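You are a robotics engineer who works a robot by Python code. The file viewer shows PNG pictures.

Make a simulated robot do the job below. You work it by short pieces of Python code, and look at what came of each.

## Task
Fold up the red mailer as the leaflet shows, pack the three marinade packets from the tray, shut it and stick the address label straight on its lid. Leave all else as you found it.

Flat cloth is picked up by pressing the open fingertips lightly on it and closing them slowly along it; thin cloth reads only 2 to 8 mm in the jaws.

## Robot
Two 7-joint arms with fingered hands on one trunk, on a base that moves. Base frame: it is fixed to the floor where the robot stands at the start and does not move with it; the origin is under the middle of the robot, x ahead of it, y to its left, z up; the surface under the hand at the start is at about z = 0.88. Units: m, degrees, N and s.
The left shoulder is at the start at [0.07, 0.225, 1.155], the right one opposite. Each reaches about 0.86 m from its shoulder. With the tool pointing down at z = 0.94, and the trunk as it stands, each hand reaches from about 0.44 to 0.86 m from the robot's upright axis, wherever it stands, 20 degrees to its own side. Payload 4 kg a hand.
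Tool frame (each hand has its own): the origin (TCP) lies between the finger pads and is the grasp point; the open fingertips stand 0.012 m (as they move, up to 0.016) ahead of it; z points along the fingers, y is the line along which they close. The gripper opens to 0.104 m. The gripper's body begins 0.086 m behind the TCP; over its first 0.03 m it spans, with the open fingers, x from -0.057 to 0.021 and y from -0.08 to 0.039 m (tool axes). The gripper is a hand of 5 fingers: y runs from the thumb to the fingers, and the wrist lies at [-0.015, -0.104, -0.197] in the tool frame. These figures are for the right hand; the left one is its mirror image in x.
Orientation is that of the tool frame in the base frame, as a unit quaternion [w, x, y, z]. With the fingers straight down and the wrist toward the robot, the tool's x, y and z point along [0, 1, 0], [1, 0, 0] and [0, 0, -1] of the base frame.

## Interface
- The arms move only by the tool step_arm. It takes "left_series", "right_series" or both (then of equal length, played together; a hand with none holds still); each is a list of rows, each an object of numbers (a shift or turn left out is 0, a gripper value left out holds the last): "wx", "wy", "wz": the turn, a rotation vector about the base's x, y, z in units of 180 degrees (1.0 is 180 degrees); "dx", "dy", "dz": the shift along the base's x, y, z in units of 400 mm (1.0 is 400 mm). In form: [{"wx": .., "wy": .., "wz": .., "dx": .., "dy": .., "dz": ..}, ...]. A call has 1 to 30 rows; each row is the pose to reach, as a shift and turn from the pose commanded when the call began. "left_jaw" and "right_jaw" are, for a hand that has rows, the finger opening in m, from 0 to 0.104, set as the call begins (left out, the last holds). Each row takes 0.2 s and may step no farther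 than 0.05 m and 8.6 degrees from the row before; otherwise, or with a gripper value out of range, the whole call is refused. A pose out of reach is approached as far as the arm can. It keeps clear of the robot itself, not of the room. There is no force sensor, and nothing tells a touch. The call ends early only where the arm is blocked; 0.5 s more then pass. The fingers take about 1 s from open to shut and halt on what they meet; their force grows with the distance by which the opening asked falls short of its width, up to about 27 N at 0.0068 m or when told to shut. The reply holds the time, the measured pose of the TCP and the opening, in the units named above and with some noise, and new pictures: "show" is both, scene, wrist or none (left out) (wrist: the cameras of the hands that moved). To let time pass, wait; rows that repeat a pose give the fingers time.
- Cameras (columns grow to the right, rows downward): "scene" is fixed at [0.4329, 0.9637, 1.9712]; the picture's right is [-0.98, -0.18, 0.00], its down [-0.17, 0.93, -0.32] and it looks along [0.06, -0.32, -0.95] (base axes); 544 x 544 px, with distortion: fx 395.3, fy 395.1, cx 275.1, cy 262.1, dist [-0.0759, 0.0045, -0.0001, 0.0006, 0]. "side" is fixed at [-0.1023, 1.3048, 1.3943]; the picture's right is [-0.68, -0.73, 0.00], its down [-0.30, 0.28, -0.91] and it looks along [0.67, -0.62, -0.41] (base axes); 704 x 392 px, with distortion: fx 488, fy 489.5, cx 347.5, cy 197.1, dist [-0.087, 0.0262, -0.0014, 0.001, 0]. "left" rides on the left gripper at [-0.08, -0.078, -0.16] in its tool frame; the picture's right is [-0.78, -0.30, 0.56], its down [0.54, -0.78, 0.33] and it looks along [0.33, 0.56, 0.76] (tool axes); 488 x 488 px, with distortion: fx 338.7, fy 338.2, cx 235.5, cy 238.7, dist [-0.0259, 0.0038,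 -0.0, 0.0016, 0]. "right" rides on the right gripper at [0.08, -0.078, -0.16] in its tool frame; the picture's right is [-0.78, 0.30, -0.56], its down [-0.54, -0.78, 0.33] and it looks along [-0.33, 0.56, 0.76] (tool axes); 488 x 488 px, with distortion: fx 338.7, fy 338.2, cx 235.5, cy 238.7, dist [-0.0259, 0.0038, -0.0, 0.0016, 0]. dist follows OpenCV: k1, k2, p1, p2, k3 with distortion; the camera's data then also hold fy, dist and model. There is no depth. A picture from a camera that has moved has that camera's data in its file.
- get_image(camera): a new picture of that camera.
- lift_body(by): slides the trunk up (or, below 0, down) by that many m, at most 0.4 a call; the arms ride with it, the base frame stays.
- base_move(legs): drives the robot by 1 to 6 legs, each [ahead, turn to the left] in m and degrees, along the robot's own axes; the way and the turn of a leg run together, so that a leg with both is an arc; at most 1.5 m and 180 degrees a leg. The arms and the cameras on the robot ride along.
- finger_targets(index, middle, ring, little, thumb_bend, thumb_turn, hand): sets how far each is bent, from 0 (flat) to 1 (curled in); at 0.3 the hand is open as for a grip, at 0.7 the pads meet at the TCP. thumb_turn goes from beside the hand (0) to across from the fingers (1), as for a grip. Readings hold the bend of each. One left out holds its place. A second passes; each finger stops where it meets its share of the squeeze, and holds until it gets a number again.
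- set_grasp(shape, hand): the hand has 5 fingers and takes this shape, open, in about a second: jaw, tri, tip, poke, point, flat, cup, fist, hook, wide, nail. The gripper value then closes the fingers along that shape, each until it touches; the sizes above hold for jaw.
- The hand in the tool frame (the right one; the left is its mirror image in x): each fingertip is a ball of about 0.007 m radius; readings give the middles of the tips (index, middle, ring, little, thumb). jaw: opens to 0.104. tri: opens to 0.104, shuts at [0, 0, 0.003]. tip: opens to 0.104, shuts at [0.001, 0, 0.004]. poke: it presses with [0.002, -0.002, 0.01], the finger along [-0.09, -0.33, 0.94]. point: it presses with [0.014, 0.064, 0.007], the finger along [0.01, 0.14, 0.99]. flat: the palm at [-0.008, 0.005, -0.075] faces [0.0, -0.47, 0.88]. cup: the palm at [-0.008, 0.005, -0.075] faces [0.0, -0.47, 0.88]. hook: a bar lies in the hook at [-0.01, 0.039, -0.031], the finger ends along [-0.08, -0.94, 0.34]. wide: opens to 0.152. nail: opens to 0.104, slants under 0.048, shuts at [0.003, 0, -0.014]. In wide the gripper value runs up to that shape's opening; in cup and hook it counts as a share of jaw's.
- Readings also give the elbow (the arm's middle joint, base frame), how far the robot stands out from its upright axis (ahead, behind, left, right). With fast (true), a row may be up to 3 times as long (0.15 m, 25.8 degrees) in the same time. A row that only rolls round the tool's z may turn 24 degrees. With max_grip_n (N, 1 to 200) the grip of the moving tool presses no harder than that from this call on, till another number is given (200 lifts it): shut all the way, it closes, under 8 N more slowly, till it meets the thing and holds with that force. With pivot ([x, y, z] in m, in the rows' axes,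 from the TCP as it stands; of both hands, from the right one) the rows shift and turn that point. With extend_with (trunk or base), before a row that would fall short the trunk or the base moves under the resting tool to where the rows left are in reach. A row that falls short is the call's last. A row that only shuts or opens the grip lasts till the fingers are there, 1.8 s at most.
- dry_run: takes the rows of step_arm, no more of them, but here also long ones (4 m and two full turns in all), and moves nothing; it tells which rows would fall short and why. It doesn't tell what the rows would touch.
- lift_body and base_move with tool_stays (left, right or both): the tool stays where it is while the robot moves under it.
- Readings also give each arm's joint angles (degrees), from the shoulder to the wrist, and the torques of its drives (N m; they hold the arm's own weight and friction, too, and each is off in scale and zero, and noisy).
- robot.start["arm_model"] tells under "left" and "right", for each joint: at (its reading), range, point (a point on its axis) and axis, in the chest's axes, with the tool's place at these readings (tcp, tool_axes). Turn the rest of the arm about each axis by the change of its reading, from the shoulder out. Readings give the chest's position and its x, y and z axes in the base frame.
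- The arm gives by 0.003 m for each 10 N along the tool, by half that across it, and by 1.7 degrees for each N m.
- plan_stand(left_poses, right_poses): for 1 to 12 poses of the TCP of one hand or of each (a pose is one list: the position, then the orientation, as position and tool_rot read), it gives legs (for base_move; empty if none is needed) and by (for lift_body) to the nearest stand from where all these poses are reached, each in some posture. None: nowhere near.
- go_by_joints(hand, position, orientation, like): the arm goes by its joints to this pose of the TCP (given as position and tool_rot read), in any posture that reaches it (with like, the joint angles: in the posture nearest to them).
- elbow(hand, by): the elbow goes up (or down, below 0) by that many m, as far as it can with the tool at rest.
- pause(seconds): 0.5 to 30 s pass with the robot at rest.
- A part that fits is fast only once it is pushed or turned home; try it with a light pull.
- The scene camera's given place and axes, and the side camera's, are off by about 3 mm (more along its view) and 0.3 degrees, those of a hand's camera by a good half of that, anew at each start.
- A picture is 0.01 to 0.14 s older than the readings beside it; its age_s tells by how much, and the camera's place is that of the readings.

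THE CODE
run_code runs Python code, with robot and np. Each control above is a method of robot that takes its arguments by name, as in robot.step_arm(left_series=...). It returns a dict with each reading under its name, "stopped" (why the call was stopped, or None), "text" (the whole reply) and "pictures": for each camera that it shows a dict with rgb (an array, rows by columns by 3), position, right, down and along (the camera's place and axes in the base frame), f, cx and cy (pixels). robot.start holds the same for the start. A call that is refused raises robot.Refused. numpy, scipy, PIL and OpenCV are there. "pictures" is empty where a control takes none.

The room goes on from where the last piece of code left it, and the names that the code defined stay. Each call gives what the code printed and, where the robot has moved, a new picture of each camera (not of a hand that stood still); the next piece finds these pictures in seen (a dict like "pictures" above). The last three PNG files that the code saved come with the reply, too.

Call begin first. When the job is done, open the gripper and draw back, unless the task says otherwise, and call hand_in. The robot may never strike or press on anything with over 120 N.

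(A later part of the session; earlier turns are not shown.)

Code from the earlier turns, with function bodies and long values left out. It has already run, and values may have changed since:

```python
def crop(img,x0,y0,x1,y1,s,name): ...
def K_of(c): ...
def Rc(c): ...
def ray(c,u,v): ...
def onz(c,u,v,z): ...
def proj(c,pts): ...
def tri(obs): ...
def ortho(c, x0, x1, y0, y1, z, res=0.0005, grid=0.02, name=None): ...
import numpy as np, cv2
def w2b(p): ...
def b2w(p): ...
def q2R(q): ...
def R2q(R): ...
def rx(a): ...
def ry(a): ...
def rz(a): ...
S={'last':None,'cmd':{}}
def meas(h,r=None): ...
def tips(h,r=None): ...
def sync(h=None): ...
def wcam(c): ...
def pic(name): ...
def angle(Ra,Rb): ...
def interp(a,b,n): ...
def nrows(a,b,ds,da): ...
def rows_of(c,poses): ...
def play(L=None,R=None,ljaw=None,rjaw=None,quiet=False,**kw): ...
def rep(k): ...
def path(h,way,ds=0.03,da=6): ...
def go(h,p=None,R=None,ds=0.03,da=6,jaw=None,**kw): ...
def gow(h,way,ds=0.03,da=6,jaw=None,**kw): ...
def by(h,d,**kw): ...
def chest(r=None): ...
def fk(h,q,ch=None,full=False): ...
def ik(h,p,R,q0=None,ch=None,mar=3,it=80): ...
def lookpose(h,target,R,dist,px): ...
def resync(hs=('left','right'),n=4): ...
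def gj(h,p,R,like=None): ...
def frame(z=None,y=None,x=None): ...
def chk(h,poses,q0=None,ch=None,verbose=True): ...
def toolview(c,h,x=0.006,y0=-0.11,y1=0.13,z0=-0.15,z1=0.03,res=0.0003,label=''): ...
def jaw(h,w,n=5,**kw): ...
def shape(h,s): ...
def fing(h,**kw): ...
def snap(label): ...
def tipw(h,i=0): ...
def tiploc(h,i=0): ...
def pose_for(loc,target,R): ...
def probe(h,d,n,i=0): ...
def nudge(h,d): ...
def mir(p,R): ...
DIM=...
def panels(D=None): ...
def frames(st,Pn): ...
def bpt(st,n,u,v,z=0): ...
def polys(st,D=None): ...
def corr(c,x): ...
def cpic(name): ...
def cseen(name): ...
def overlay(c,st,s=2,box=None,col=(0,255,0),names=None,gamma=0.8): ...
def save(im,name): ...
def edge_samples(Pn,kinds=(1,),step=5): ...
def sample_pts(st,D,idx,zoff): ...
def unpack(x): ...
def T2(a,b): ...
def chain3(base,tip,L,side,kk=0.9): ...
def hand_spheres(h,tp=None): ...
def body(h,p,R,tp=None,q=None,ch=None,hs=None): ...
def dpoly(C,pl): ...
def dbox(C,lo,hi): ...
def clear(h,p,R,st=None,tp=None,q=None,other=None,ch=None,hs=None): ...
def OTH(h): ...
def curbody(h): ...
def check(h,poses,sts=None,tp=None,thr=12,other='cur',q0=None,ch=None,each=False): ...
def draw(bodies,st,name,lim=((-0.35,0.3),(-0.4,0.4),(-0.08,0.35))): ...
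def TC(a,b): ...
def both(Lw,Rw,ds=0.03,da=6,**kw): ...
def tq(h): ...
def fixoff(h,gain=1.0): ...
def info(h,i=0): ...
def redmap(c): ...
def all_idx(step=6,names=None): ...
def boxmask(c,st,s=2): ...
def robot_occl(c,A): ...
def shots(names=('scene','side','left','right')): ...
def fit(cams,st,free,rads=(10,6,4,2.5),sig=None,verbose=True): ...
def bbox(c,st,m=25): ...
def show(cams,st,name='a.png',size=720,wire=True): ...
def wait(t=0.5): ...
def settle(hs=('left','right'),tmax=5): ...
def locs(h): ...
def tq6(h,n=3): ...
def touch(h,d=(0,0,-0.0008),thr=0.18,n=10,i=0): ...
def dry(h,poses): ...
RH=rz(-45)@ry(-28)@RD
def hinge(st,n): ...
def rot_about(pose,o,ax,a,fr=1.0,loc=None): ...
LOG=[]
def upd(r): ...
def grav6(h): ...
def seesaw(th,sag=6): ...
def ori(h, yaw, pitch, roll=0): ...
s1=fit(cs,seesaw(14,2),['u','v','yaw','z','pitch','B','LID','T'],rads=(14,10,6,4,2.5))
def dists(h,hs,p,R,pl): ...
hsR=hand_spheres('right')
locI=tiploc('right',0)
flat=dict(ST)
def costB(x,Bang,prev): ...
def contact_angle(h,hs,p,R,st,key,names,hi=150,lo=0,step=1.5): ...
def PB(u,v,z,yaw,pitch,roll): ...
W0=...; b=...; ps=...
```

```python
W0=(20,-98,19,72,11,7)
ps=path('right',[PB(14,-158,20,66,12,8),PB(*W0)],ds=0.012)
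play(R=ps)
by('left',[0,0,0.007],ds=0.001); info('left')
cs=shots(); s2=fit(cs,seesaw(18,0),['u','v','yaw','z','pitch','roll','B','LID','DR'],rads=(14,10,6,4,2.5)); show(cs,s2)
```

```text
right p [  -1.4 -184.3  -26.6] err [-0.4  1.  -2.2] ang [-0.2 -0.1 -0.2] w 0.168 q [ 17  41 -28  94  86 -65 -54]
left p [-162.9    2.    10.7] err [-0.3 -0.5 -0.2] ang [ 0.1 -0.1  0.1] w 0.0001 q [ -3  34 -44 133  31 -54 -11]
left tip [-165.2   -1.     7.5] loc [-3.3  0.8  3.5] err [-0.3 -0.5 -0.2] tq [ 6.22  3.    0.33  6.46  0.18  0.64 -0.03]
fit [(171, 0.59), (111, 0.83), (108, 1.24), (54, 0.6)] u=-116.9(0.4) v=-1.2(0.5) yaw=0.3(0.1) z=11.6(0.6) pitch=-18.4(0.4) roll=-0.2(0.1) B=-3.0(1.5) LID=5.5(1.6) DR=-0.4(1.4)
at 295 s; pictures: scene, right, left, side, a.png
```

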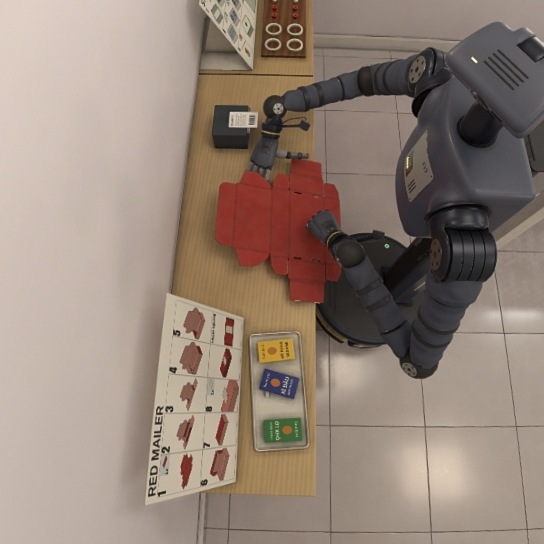

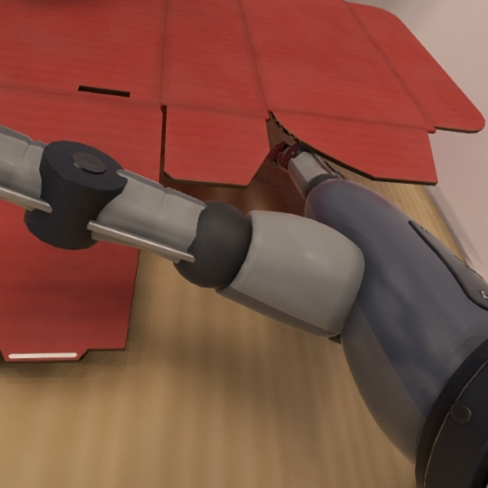

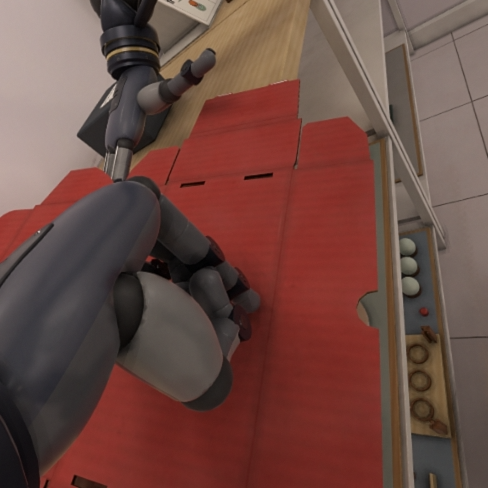

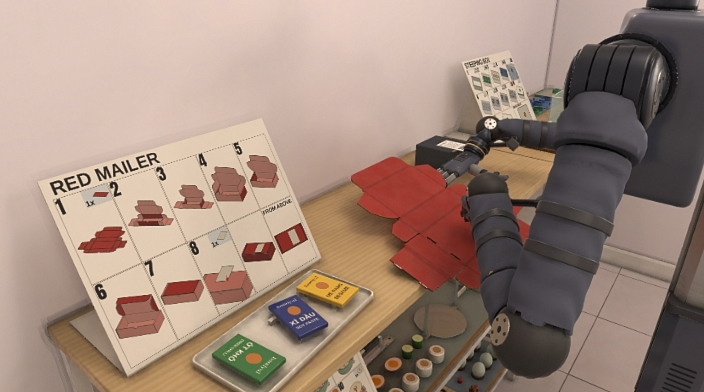

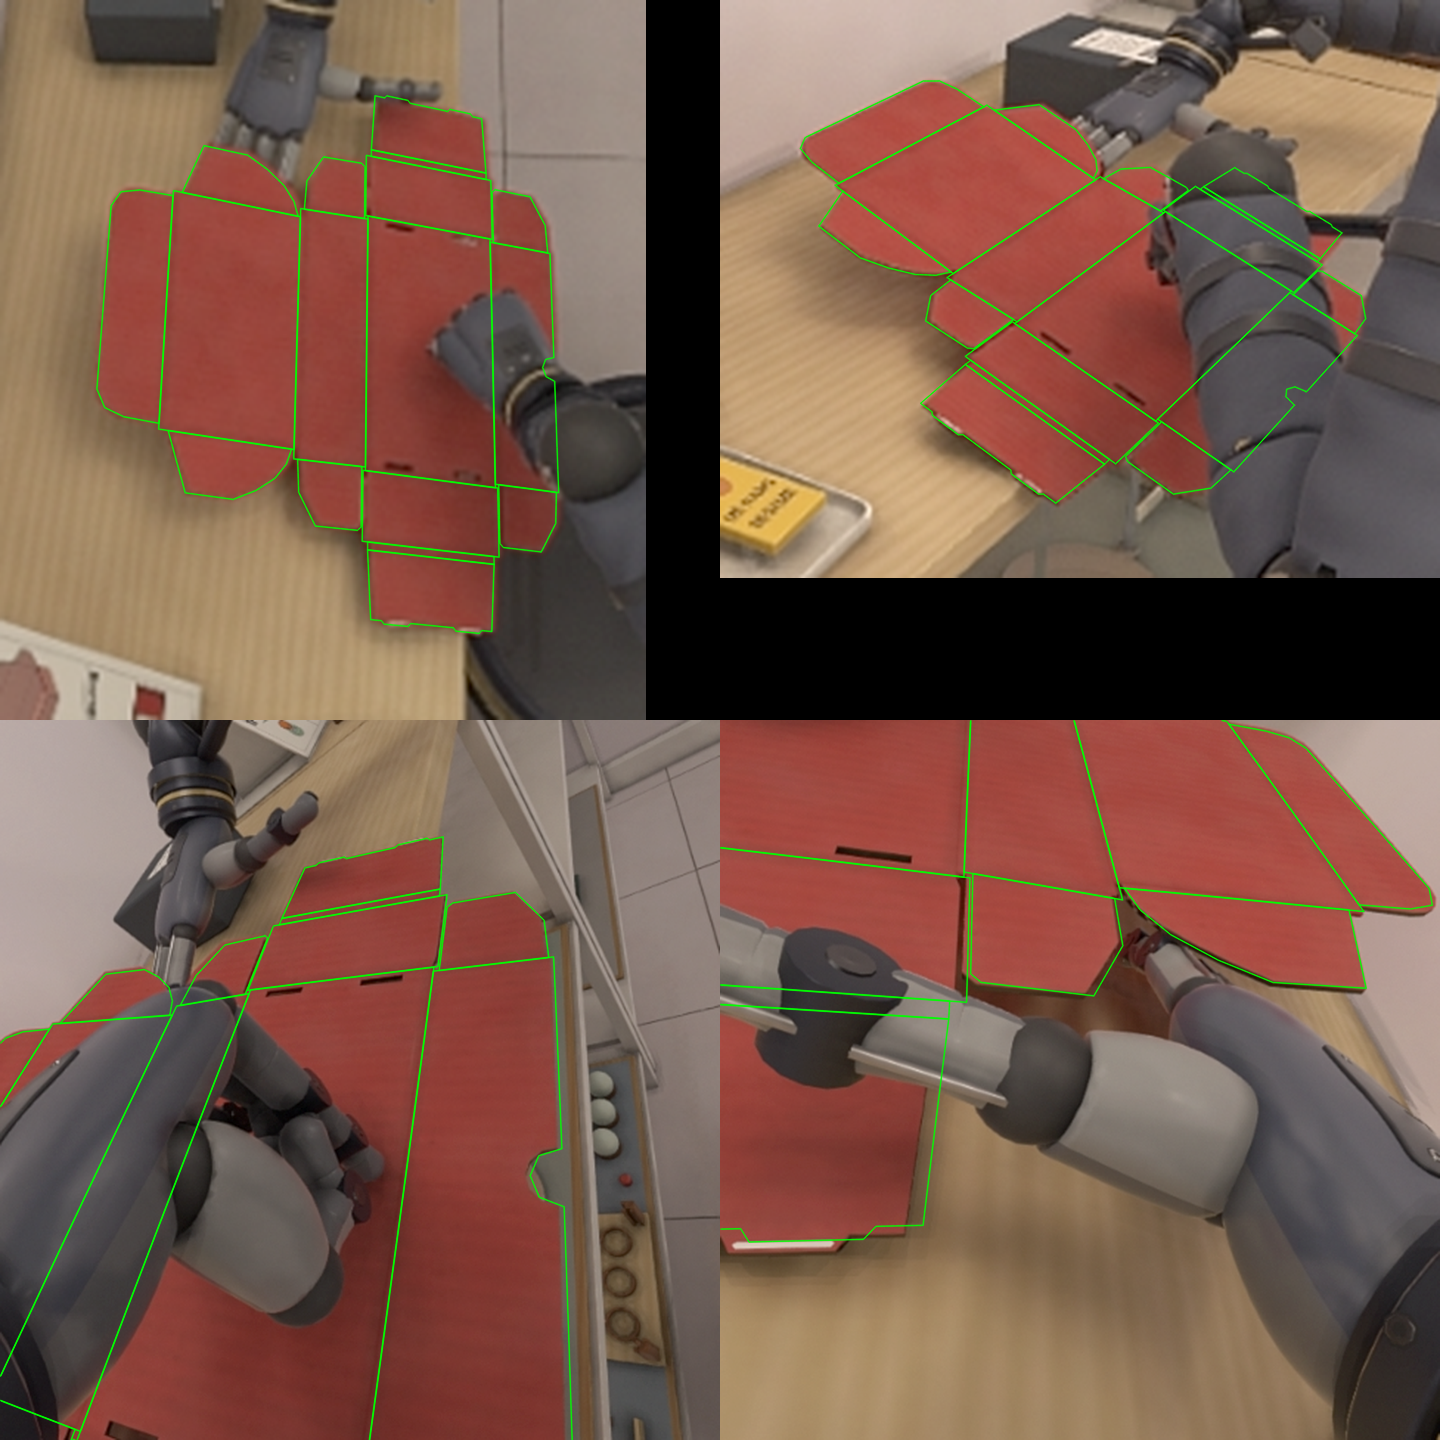

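```python
by('left',[0,0,0.012],ds=0.002,quiet=True)
gow('left',[(S['cmd']['left'][0]+[0,0,0.04],None),([-0.14,0.06,0.13],None)])
shape('left','jaw'); fing('left',thumb_bend=0.1,thumb_turn=0.0); settle(('left',)); print(locs('left'))
cs=shots(); s3=fit(cs,s2,['u','v','yaw','z','pitch','roll','B','LID','DR'],rads=(14,10,6,4,2.5)); show(cs,s3)
```

```text
left p [-151.4   28.9   96.8] err [-11.4 -31.1 -33.2] ang [0.1 0.1 0.1] w 0.0001 q [  5  37 -36 144  42 -66  -5]
[[-6.7, 56.7, 2.7], [10.0, 59.9, 4.1], [26.6, 59.5, 0.7], [44.8, 56.8, -19.1], [-107.7, -40.9, -86.7]]
fit [(171, 0.71), (96, 0.85), (75, 1.38), (52, 0.56)] u=-118.2(0.4) v=-0.4(0.5) yaw=0.7(0.1) z=10.1(0.8) pitch=-18.3(0.8) roll=-0.4(0.1) B=-1.4(2.3) LID=3.3(2.2) DR=-1.3(1.5)
at 302 s; pictures: scene, left, side, a.png
```

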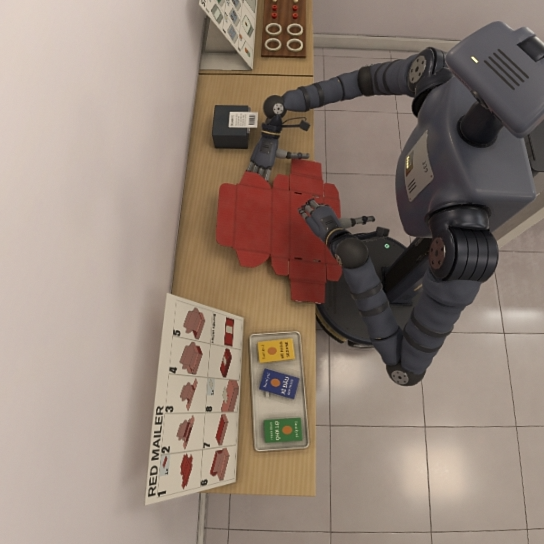

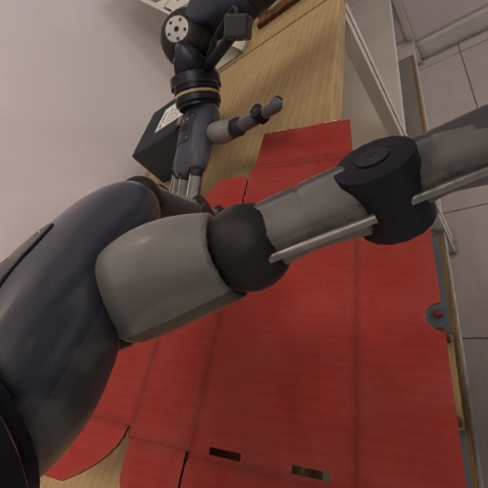

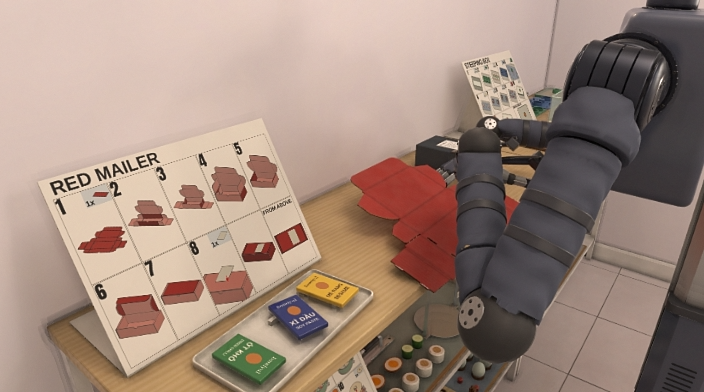

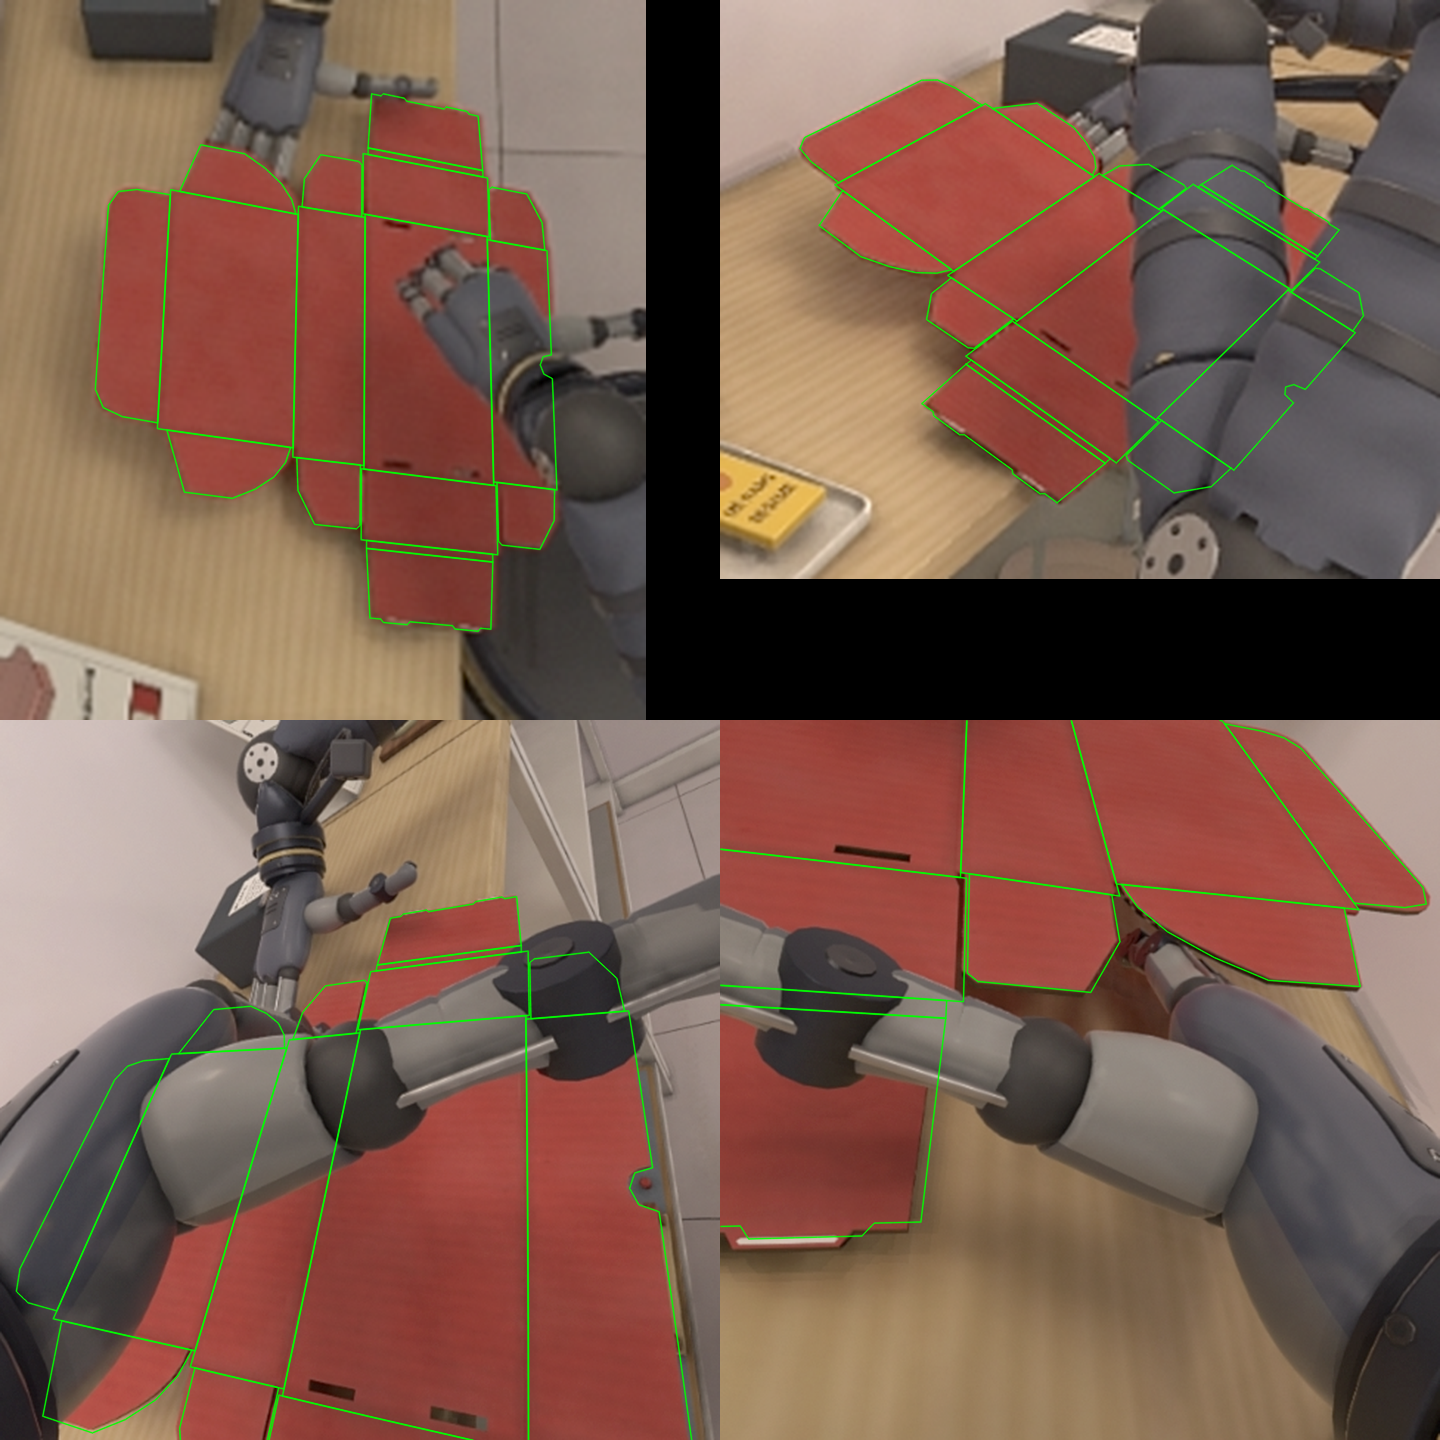

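```python
_play=play
def play(L=None,R=None,**kw):
    r=_play(L=L,R=R,**kw)
    extra=[l for l in r['text'].split('\n') if ':' not in l or l.split(':')[0] not in r]
    if extra and any(e.strip() for e in extra): print('TEXT',extra)
    for h,v in (('left',L),('right',R)):
        if v is not None:
            p,Rm=meas(h)
            if np.linalg.norm(p-S['cmd'][h][0])>0.016 or angle(Rm,S['cmd'][h][1])>5:
                print('FELL SHORT',h,(p-S['cmd'][h][0]),{k:v for k,v in r.items() if k not in LOG[0] and k not in('pictures','text')}); resync((h,),1); raise RuntimeError('short')
    return r
resync(('left',),1)
pH=pose_for(tiploc('left',1),[-0.094,-0.03,0.009],RH)
ps=path('left',[(pH+[0,0.01,0.06],RH),(pH+[0,0,0.03],RH)],ds=0.015); check('left',ps,s3); dry('left',ps)
play(L=ps); print(tips('left')*1000)
go('left',pH+[0,0,-0.002],RH,ds=0.004); info('left',1)
cs=shots(); s4=fit(cs,dict(flat,B=22,LID=6,DR=12),['u','v','yaw','pitch','roll','B','LID','DR','T'],rads=(14,10,6,4,2.5)); show(cs,s4)
```

```text
left [-0.1489  0.0314  0.0963] sd [0. 0. 0.]
left ik 0.0109 q [-19  29 -38 132   5 -34   4] {'base': (10.6, 'rT', 6)}
dry: every row is in reach
left fingertips at the last pose, as now bent (base frame): [[0.43, 0.428, 0.918], [0.442, 0.44, 0.918], [0.45, 0.454, 0.921], [0.452, 0.474, 0.937], [0.265, 0.425, 0.951]]
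left p [-140.    -0.4   14.1] err [-0.2 -2.1 -0.4] ang [-0.1 -0.  -0.2] w 0.1539 q [-21  26 -35 132  10 -35  -3]
[[-108.5758  -41.5457   38.3918]
 [ -94.275   -32.2447   38.6544]
 [ -83.8751  -19.1582   41.4594]
 [ -80.2702    1.7673   56.878 ]
 [-272.0832  -20.9773   71.5522]]
left p [-141.     0.7  -12.5] err [-1.2 -1.   5. ] ang [-1. -1. -0.] w 0.1544 q [-22  26 -36 127  10 -27  -4]
left tip [-92.  -30.4  15.3] loc [12.7 63.   3.6] err [-1.2 -1.   5. ] tq [-1.4   3.5  -1.59  2.36  0.24 -0.54 -0.12]
fit [(181, 0.67), (163, 0.42), (86, 0.96), (52, 0.82)] u=-117.7(0.3) v=-0.8(0.4) yaw=0.8(0.1) pitch=-7.0(0.5) roll=-0.8(0.1) B=16.5(1.4) LID=1.2(1.5) DR=15.8(1.5) T=2.5(1.7)
at 307 s; pictures: scene, left, side, a.png
```

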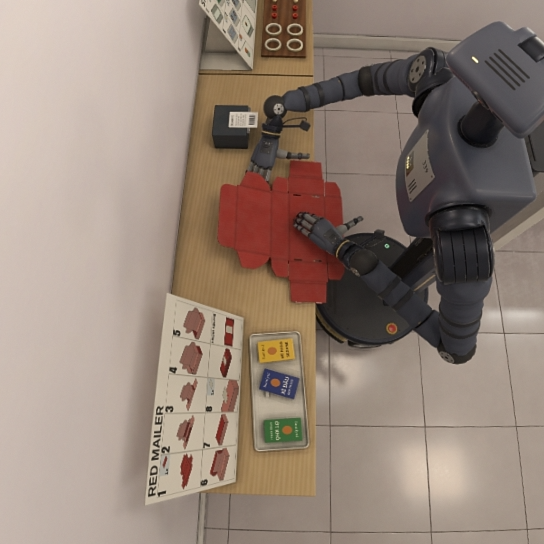

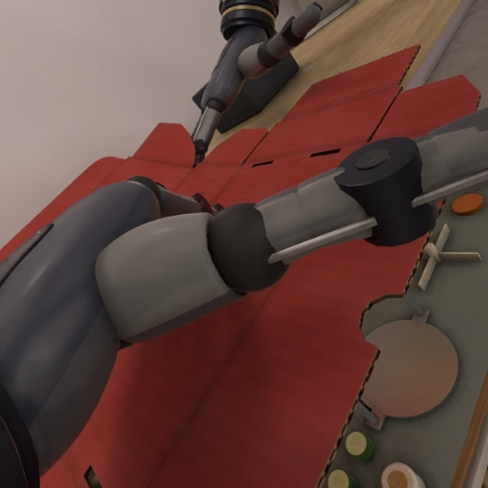

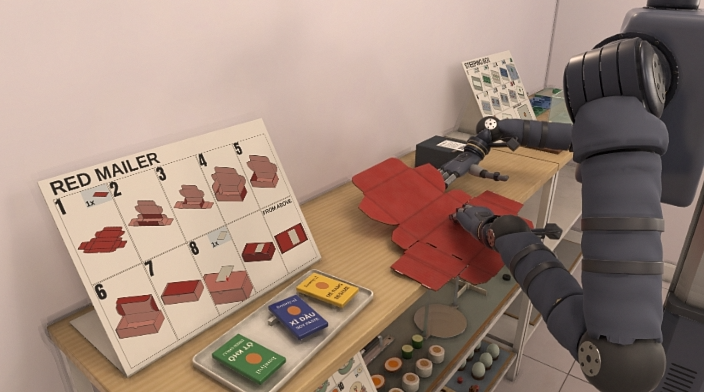

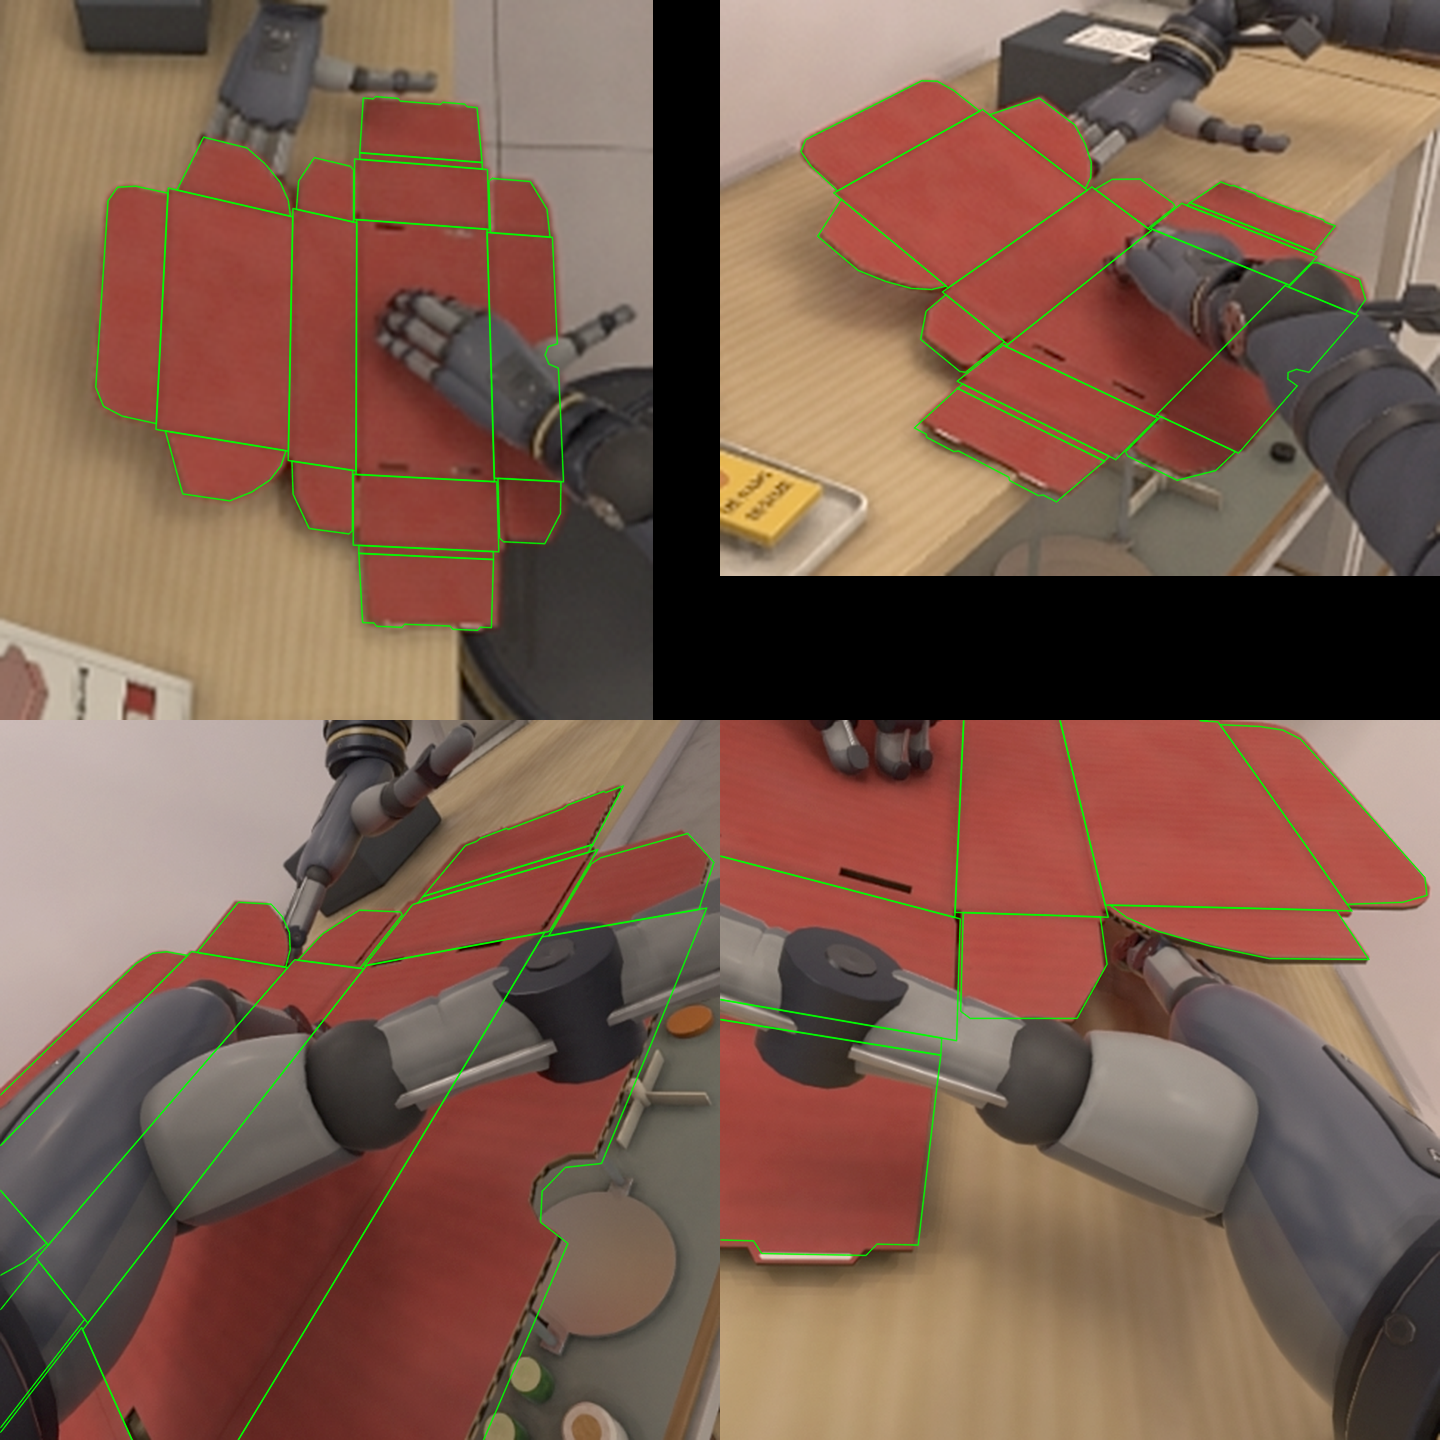

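```python
GUARD={'left':0.03,'right':0.03}
def play(L=None,R=None,**kw):
    r=_play(L=L,R=R,**kw)
    extra=[l for l in r['text'].split('\n') if l.strip() and (':' not in l or l.split(':')[0] not in r)]
    if extra: print('TEXT',extra)
    for h,v in (('left',L),('right',R)):
        if v is not None:
            p,Rm=meas(h)
            if np.linalg.norm(p-S['cmd'][h][0])>GUARD[h] or angle(Rm,S['cmd'][h][1])>7:
                print('FELL SHORT',h,(p-S['cmd'][h][0])); raise RuntimeError('short')
    return r
by('left',[0,0,-0.009],ds=0.003); info('left',1); print(tips('left')*1000)
wayB=[(20,-80,32,78,14,4),(12,-68,45,86,17,1),(0,-65,62,92,18,0)]
ps=path('right',[PB(*w) for w in wayB],ds=0.006,da=3); check('right',ps,None,thr=20)
for w in wayB: print(contact_angle('right',hsR,*PB(*w),flat,'B',('B','LID','BR','DR','T'),hi=100,step=2))
play(R=ps); info('right'); info('left',1)
cs=shots(); s4=fit(cs,dict(flat,B=52,LID=4,DR=10,yaw=0.8),['u','v','yaw','z','pitch','roll','B','LID','DR','T'],rads=(14,10,6,4,2.5)); show(cs,s4)
```

```text
left p [-140.8    1.4  -21. ] err [-1.  -0.3  5.5] ang [-1.4 -1.2 -0.1] w 0.1538 q [-22  26 -36 125  10 -25  -4]
left tip [-92.  -29.8   8.8] loc [12.5 63.9  2.3] err [-1.  -0.3  5.5] tq [-0.79  4.47 -1.49  1.02  0.09 -0.98 -0.14]
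[[-107.1581  -40.805     7.6417]
 [ -92.0116  -29.7921    8.7904]
 [ -84.6733  -17.0319   10.4573]
 [ -82.016     4.7176   22.9371]
 [-272.2933  -20.3168   34.1316]]
right ik 0.0001 q [ 26  35 -30  87  94 -76 -74] {'table': (10.2, 'rT', 0), 'label': (19.9, 'wr', 0)}
(np.int64(48), 'DR', 'palm', {'B': 32, 'LID': 9, 'BR': 36, 'DR': 0, 'T': 60})
(np.int64(54), 'DR', 'palm', {'B': 29, 'LID': 7, 'BR': 40, 'DR': -4, 'T': 54})
(np.int64(60), 'DR', 'palm', {'B': 24, 'LID': 1, 'BR': 46, 'DR': -4, 'T': 45})
right p [  15.4 -144.8    7.9] err [ 0.3  3.4 -1.3] ang [ 0.1 -0.1 -0.2] w 0.1684 q [ 26  35 -30  87  94 -76 -74]
right tip [  3.6 -62.6  57.6] loc [  9.2  93.9 -21.6] err [ 0.3  3.4 -1.3] tq [12.58  1.83  3.79  7.44  1.4  -0.39  0.2 ]
left tip [-92.2 -28.3   9.5] loc [12.  62.6  2.4] err [0.1 0.6 6.5] tq [-1.34  3.66 -2.09  0.25  0.23 -1.28 -0.23]
fit [(160, 0.56), (183, 0.36), (89, 0.84), (86, 0.38)] u=-126.2(0.3) v=1.4(0.3) yaw=9.7(0.1) z=2.8(0.3) pitch=-1.8(0.2) roll=-0.2(0.1) B=51.6(0.8) LID=9.7(1.0) DR=24.7(0.7) T=1.3(1.3)
at 311 s; pictures: scene, right, left, side, a.png
```

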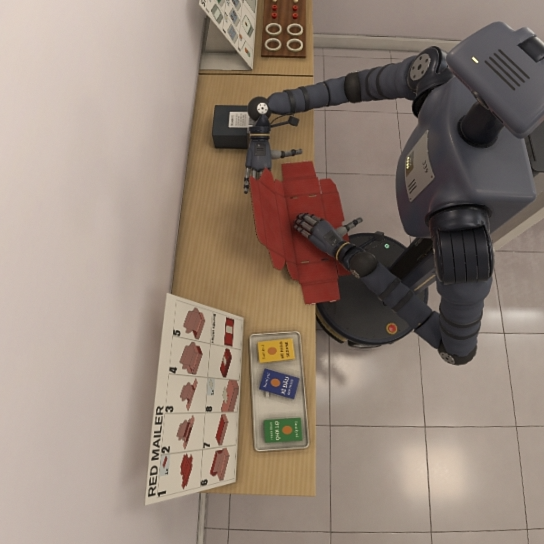

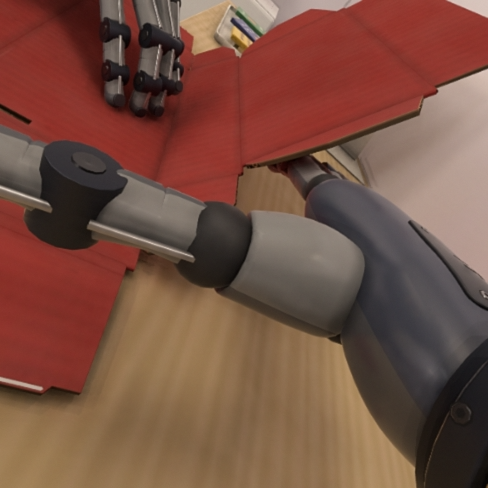

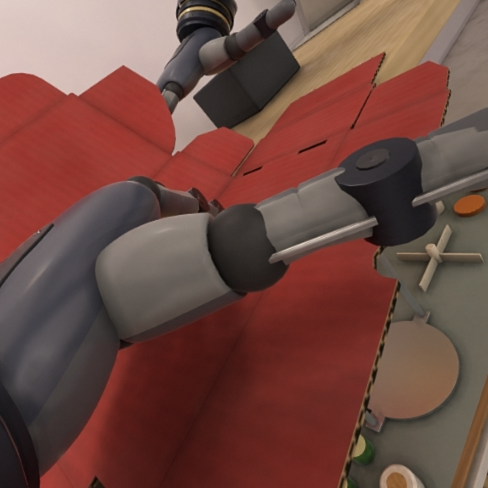

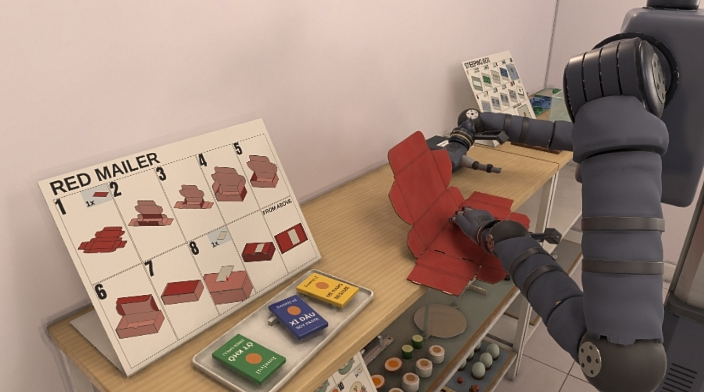

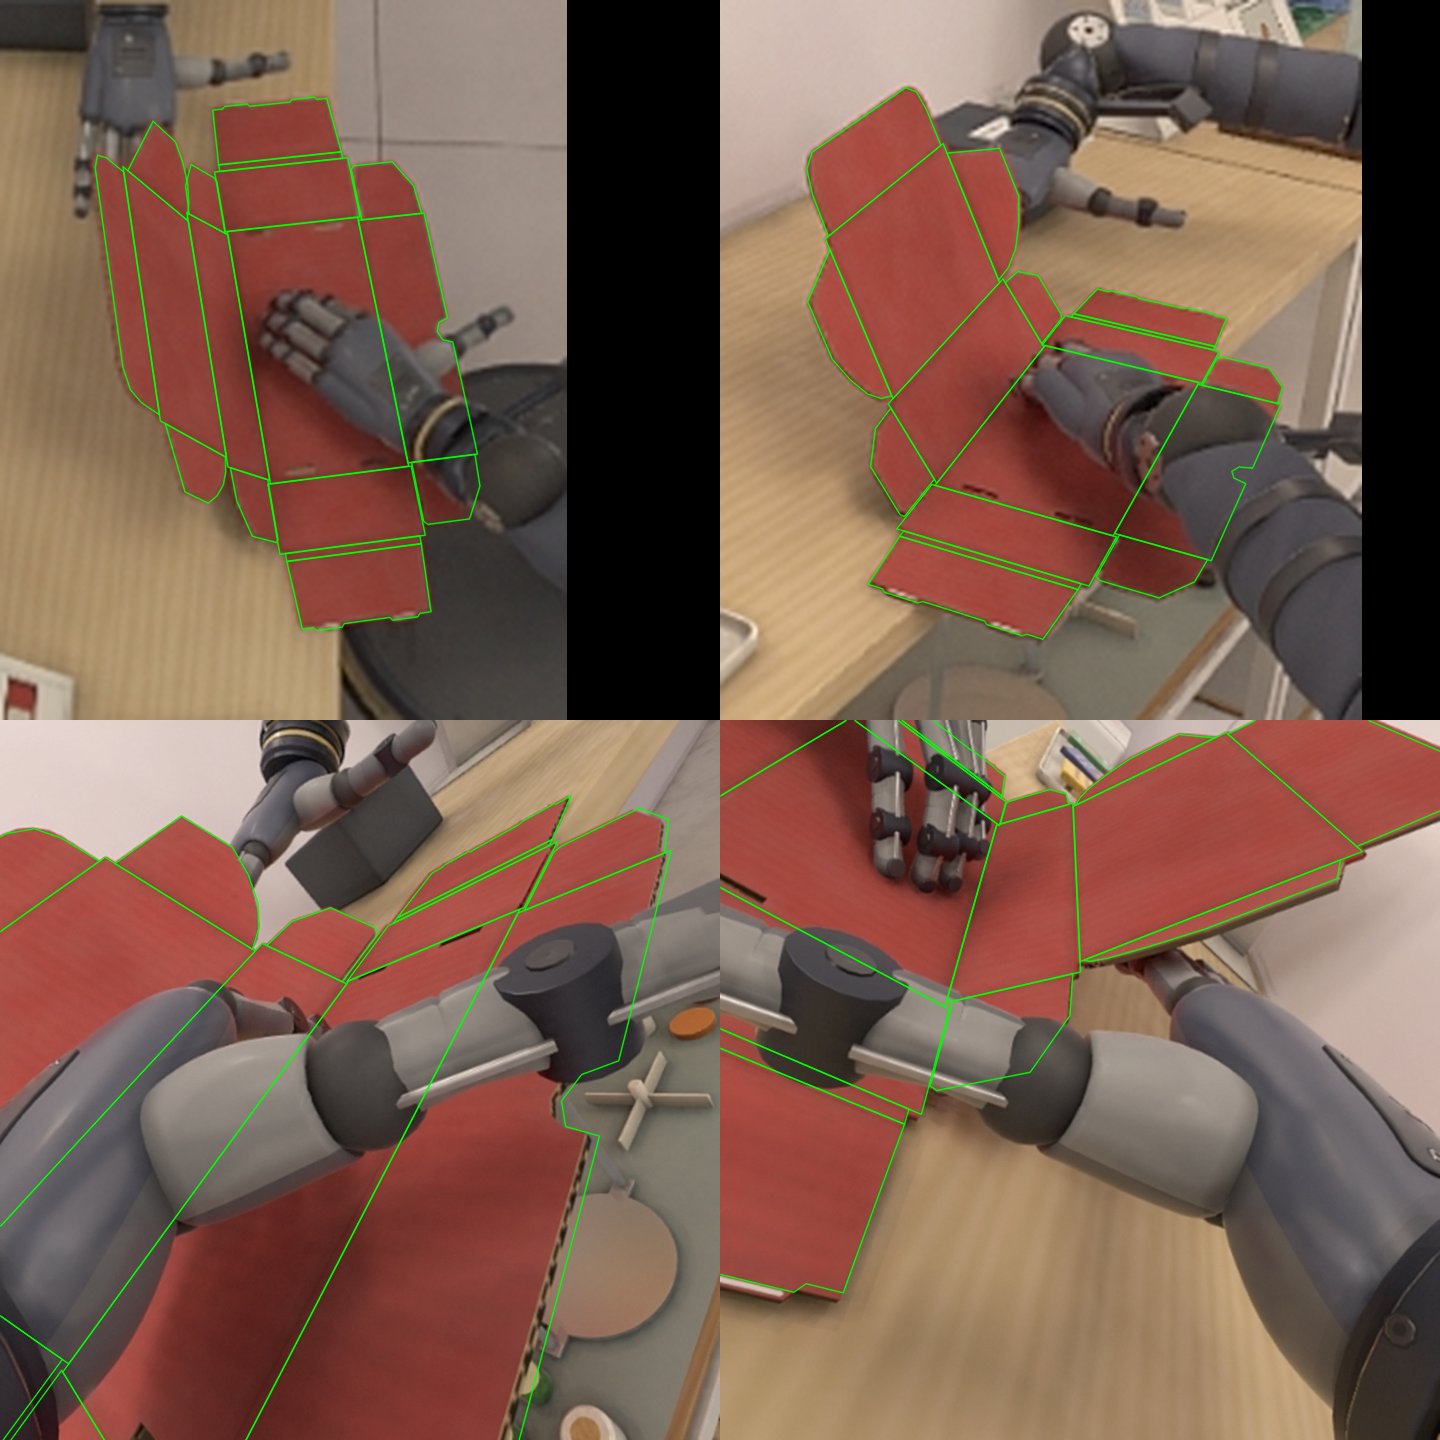

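```python
ST=dict(s4); ST.update(pitch=0,roll=0,z=1.5)
def bframe(st): return rz(st['yaw']),np.array([st['u'],st['v'],0])/1000
def PBb(st,Bang,r,v,yaw,pitch,roll,off=8):
    a=np.radians(Bang); Rb,tb=bframe(st)
    t=np.array([DIM['a']+r*np.cos(a)+off*np.sin(a),v,2.3+r*np.sin(a)-off*np.cos(a)])/1000
    R_=Rb@ori('right',yaw,pitch,roll); return pose_for(locI,Rb@t+tb,R_),R_
Rb,tb=bframe(ST); print('tips in box frame',((tips('right')-tb)@Rb*1000).round(0).tolist(),((tips('left')-tb)@Rb*1000).round(0).tolist())
hsL=hand_spheres('left'); print('holder limit',contact_angle('left',hsL,*meas('left'),dict(ST,LID=8),'B',('B','LID','T','BL','DL'),hi=90,lo=170,step=-2))
wayB=[(55,88,-78,88,18,0),(65,82,-68,93,18,0),(78,76,-58,94,18,0),(90,72,-52,92,18,0),(105,70,-50,88,17,0),(120,68,-50,85,16,0),(130,66,-50,85,16,0)]
for w in wayB:
    p_,R_=PBb(ST,*w); print(w[0],contact_angle('right',hsR,p_,R_,dict(ST,LID=6,DR=20),'B',('B','LID','BR','DR','T'),hi=150,step=2)); check('right',[(p_,R_)],None,thr=20)
```

```text
tips in box frame [[117.0, -85.0, 58.0], [139.0, -76.0, 61.0], [159.0, -89.0, 61.0], [177.0, -117.0, 66.0], [-1.0, -224.0, 79.0]] [[12.0, -42.0, 8.0], [29.0, -35.0, 10.0], [40.0, -23.0, 11.0], [45.0, -3.0, 24.0], [-148.0, 6.0, 34.0]]
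holder limit (np.int64(100), 'B', 'lT', {'B': 0, 'LID': 18, 'T': 82, 'BL': 56, 'DL': 48})
55 (np.int64(60), 'DR', 'i2', {'B': 25, 'LID': -1, 'BR': 40, 'DR': -1, 'T': 47})
right ik 0.0 q [ 30  33 -32  83  95 -81 -77] {}
65 (np.int64(66), 'LID', 'i2', {'B': 17, 'LID': -3, 'BR': 43, 'DR': -2, 'T': 48})
right ik 0.0 q [ 32  32 -34  83  96 -84 -79] {}
78 (np.int64(76), 'LID', 'i3', {'B': 11, 'LID': -2, 'BR': 43, 'DR': 0, 'T': 53})
right ik 0.0 q [ 30  33 -34  87  96 -83 -77] {}
90 (np.int64(88), 'LID', 'iT', {'B': 7, 'LID': -1, 'BR': 39, 'DR': 5, 'T': 59})
right ik 0.0 q [ 26  35 -33  93  95 -80 -74] {}
105 (np.int64(102), 'LID', 'iT', {'B': 5, 'LID': -2, 'BR': 38, 'DR': 8, 'T': 62})
right ik 0.0 q [ 20  38 -31 101  93 -76 -69] {}
120 (np.int64(118), 'LID', 'iT', {'B': 3, 'LID': -1, 'BR': 37, 'DR': 15, 'T': 67})
right ik 0.0001 q [ 15  41 -30 107  91 -72 -66] {'other': (24.5, 'iT/m2', 0)}
130 (np.int64(128), 'LID', 'iT', {'B': 2, 'LID': -1, 'BR': 35, 'DR': 19, 'T': 74})
right ik 0.0002 q [ 13  42 -30 107  91 -71 -67] {'other': (18.6, 'iT/m2', 0)}
at 311 s; pictures: none, as the robot has not moved
```

```python
wayB=[(65,82,-68,93,18,0),(78,76,-58,94,18,0),(90,72,-52,92,18,0),(98,71,-50,90,18,0)]
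ps=path('right',[PBb(ST,*w) for w in wayB],ds=0.005,da=3)
play(R=ps); info('right'); info('left',1)
cs=shots(); s4=fit(cs,dict(ST,B=90,LID=8,DR=15),['u','v','yaw','z','pitch','roll','B','LID','DR','T'],rads=(14,10,6,4,2.5)); show(cs,s4)
```

```text
right p [ -38.2 -117.2   21.8] err [-0.2  1.9  0.9] ang [ 0.3  0.1 -0.4] w 0.1699 q [ 22  36 -32  97  94 -78 -72]
right tip [-60.6 -36.   75.1] loc [  9.1  96.3 -24.3] err [-0.2  1.9  0.9] tq [ 9.6   2.79  3.42  7.04  0.85 -0.49  0.09]
left tip [-92.1 -29.3   8.6] loc [12.3 63.7  2.8] err [-1.   0.2  5.8] tq [-1.99  3.69 -1.99  0.87  0.07 -1.2  -0.32]
fit [(140, 0.46), (175, 0.71), (70, 1.16), (83, 1.07)] u=-124.7(0.3) v=0.5(0.6) yaw=9.7(0.1) z=1.7(0.4) pitch=0.4(0.2) roll=-0.1(0.1) B=94.2(0.9) LID=11.3(1.4) DR=14.3(0.9) T=0.5(1.3)
at 314 s; pictures: scene, right, side, a.png
```

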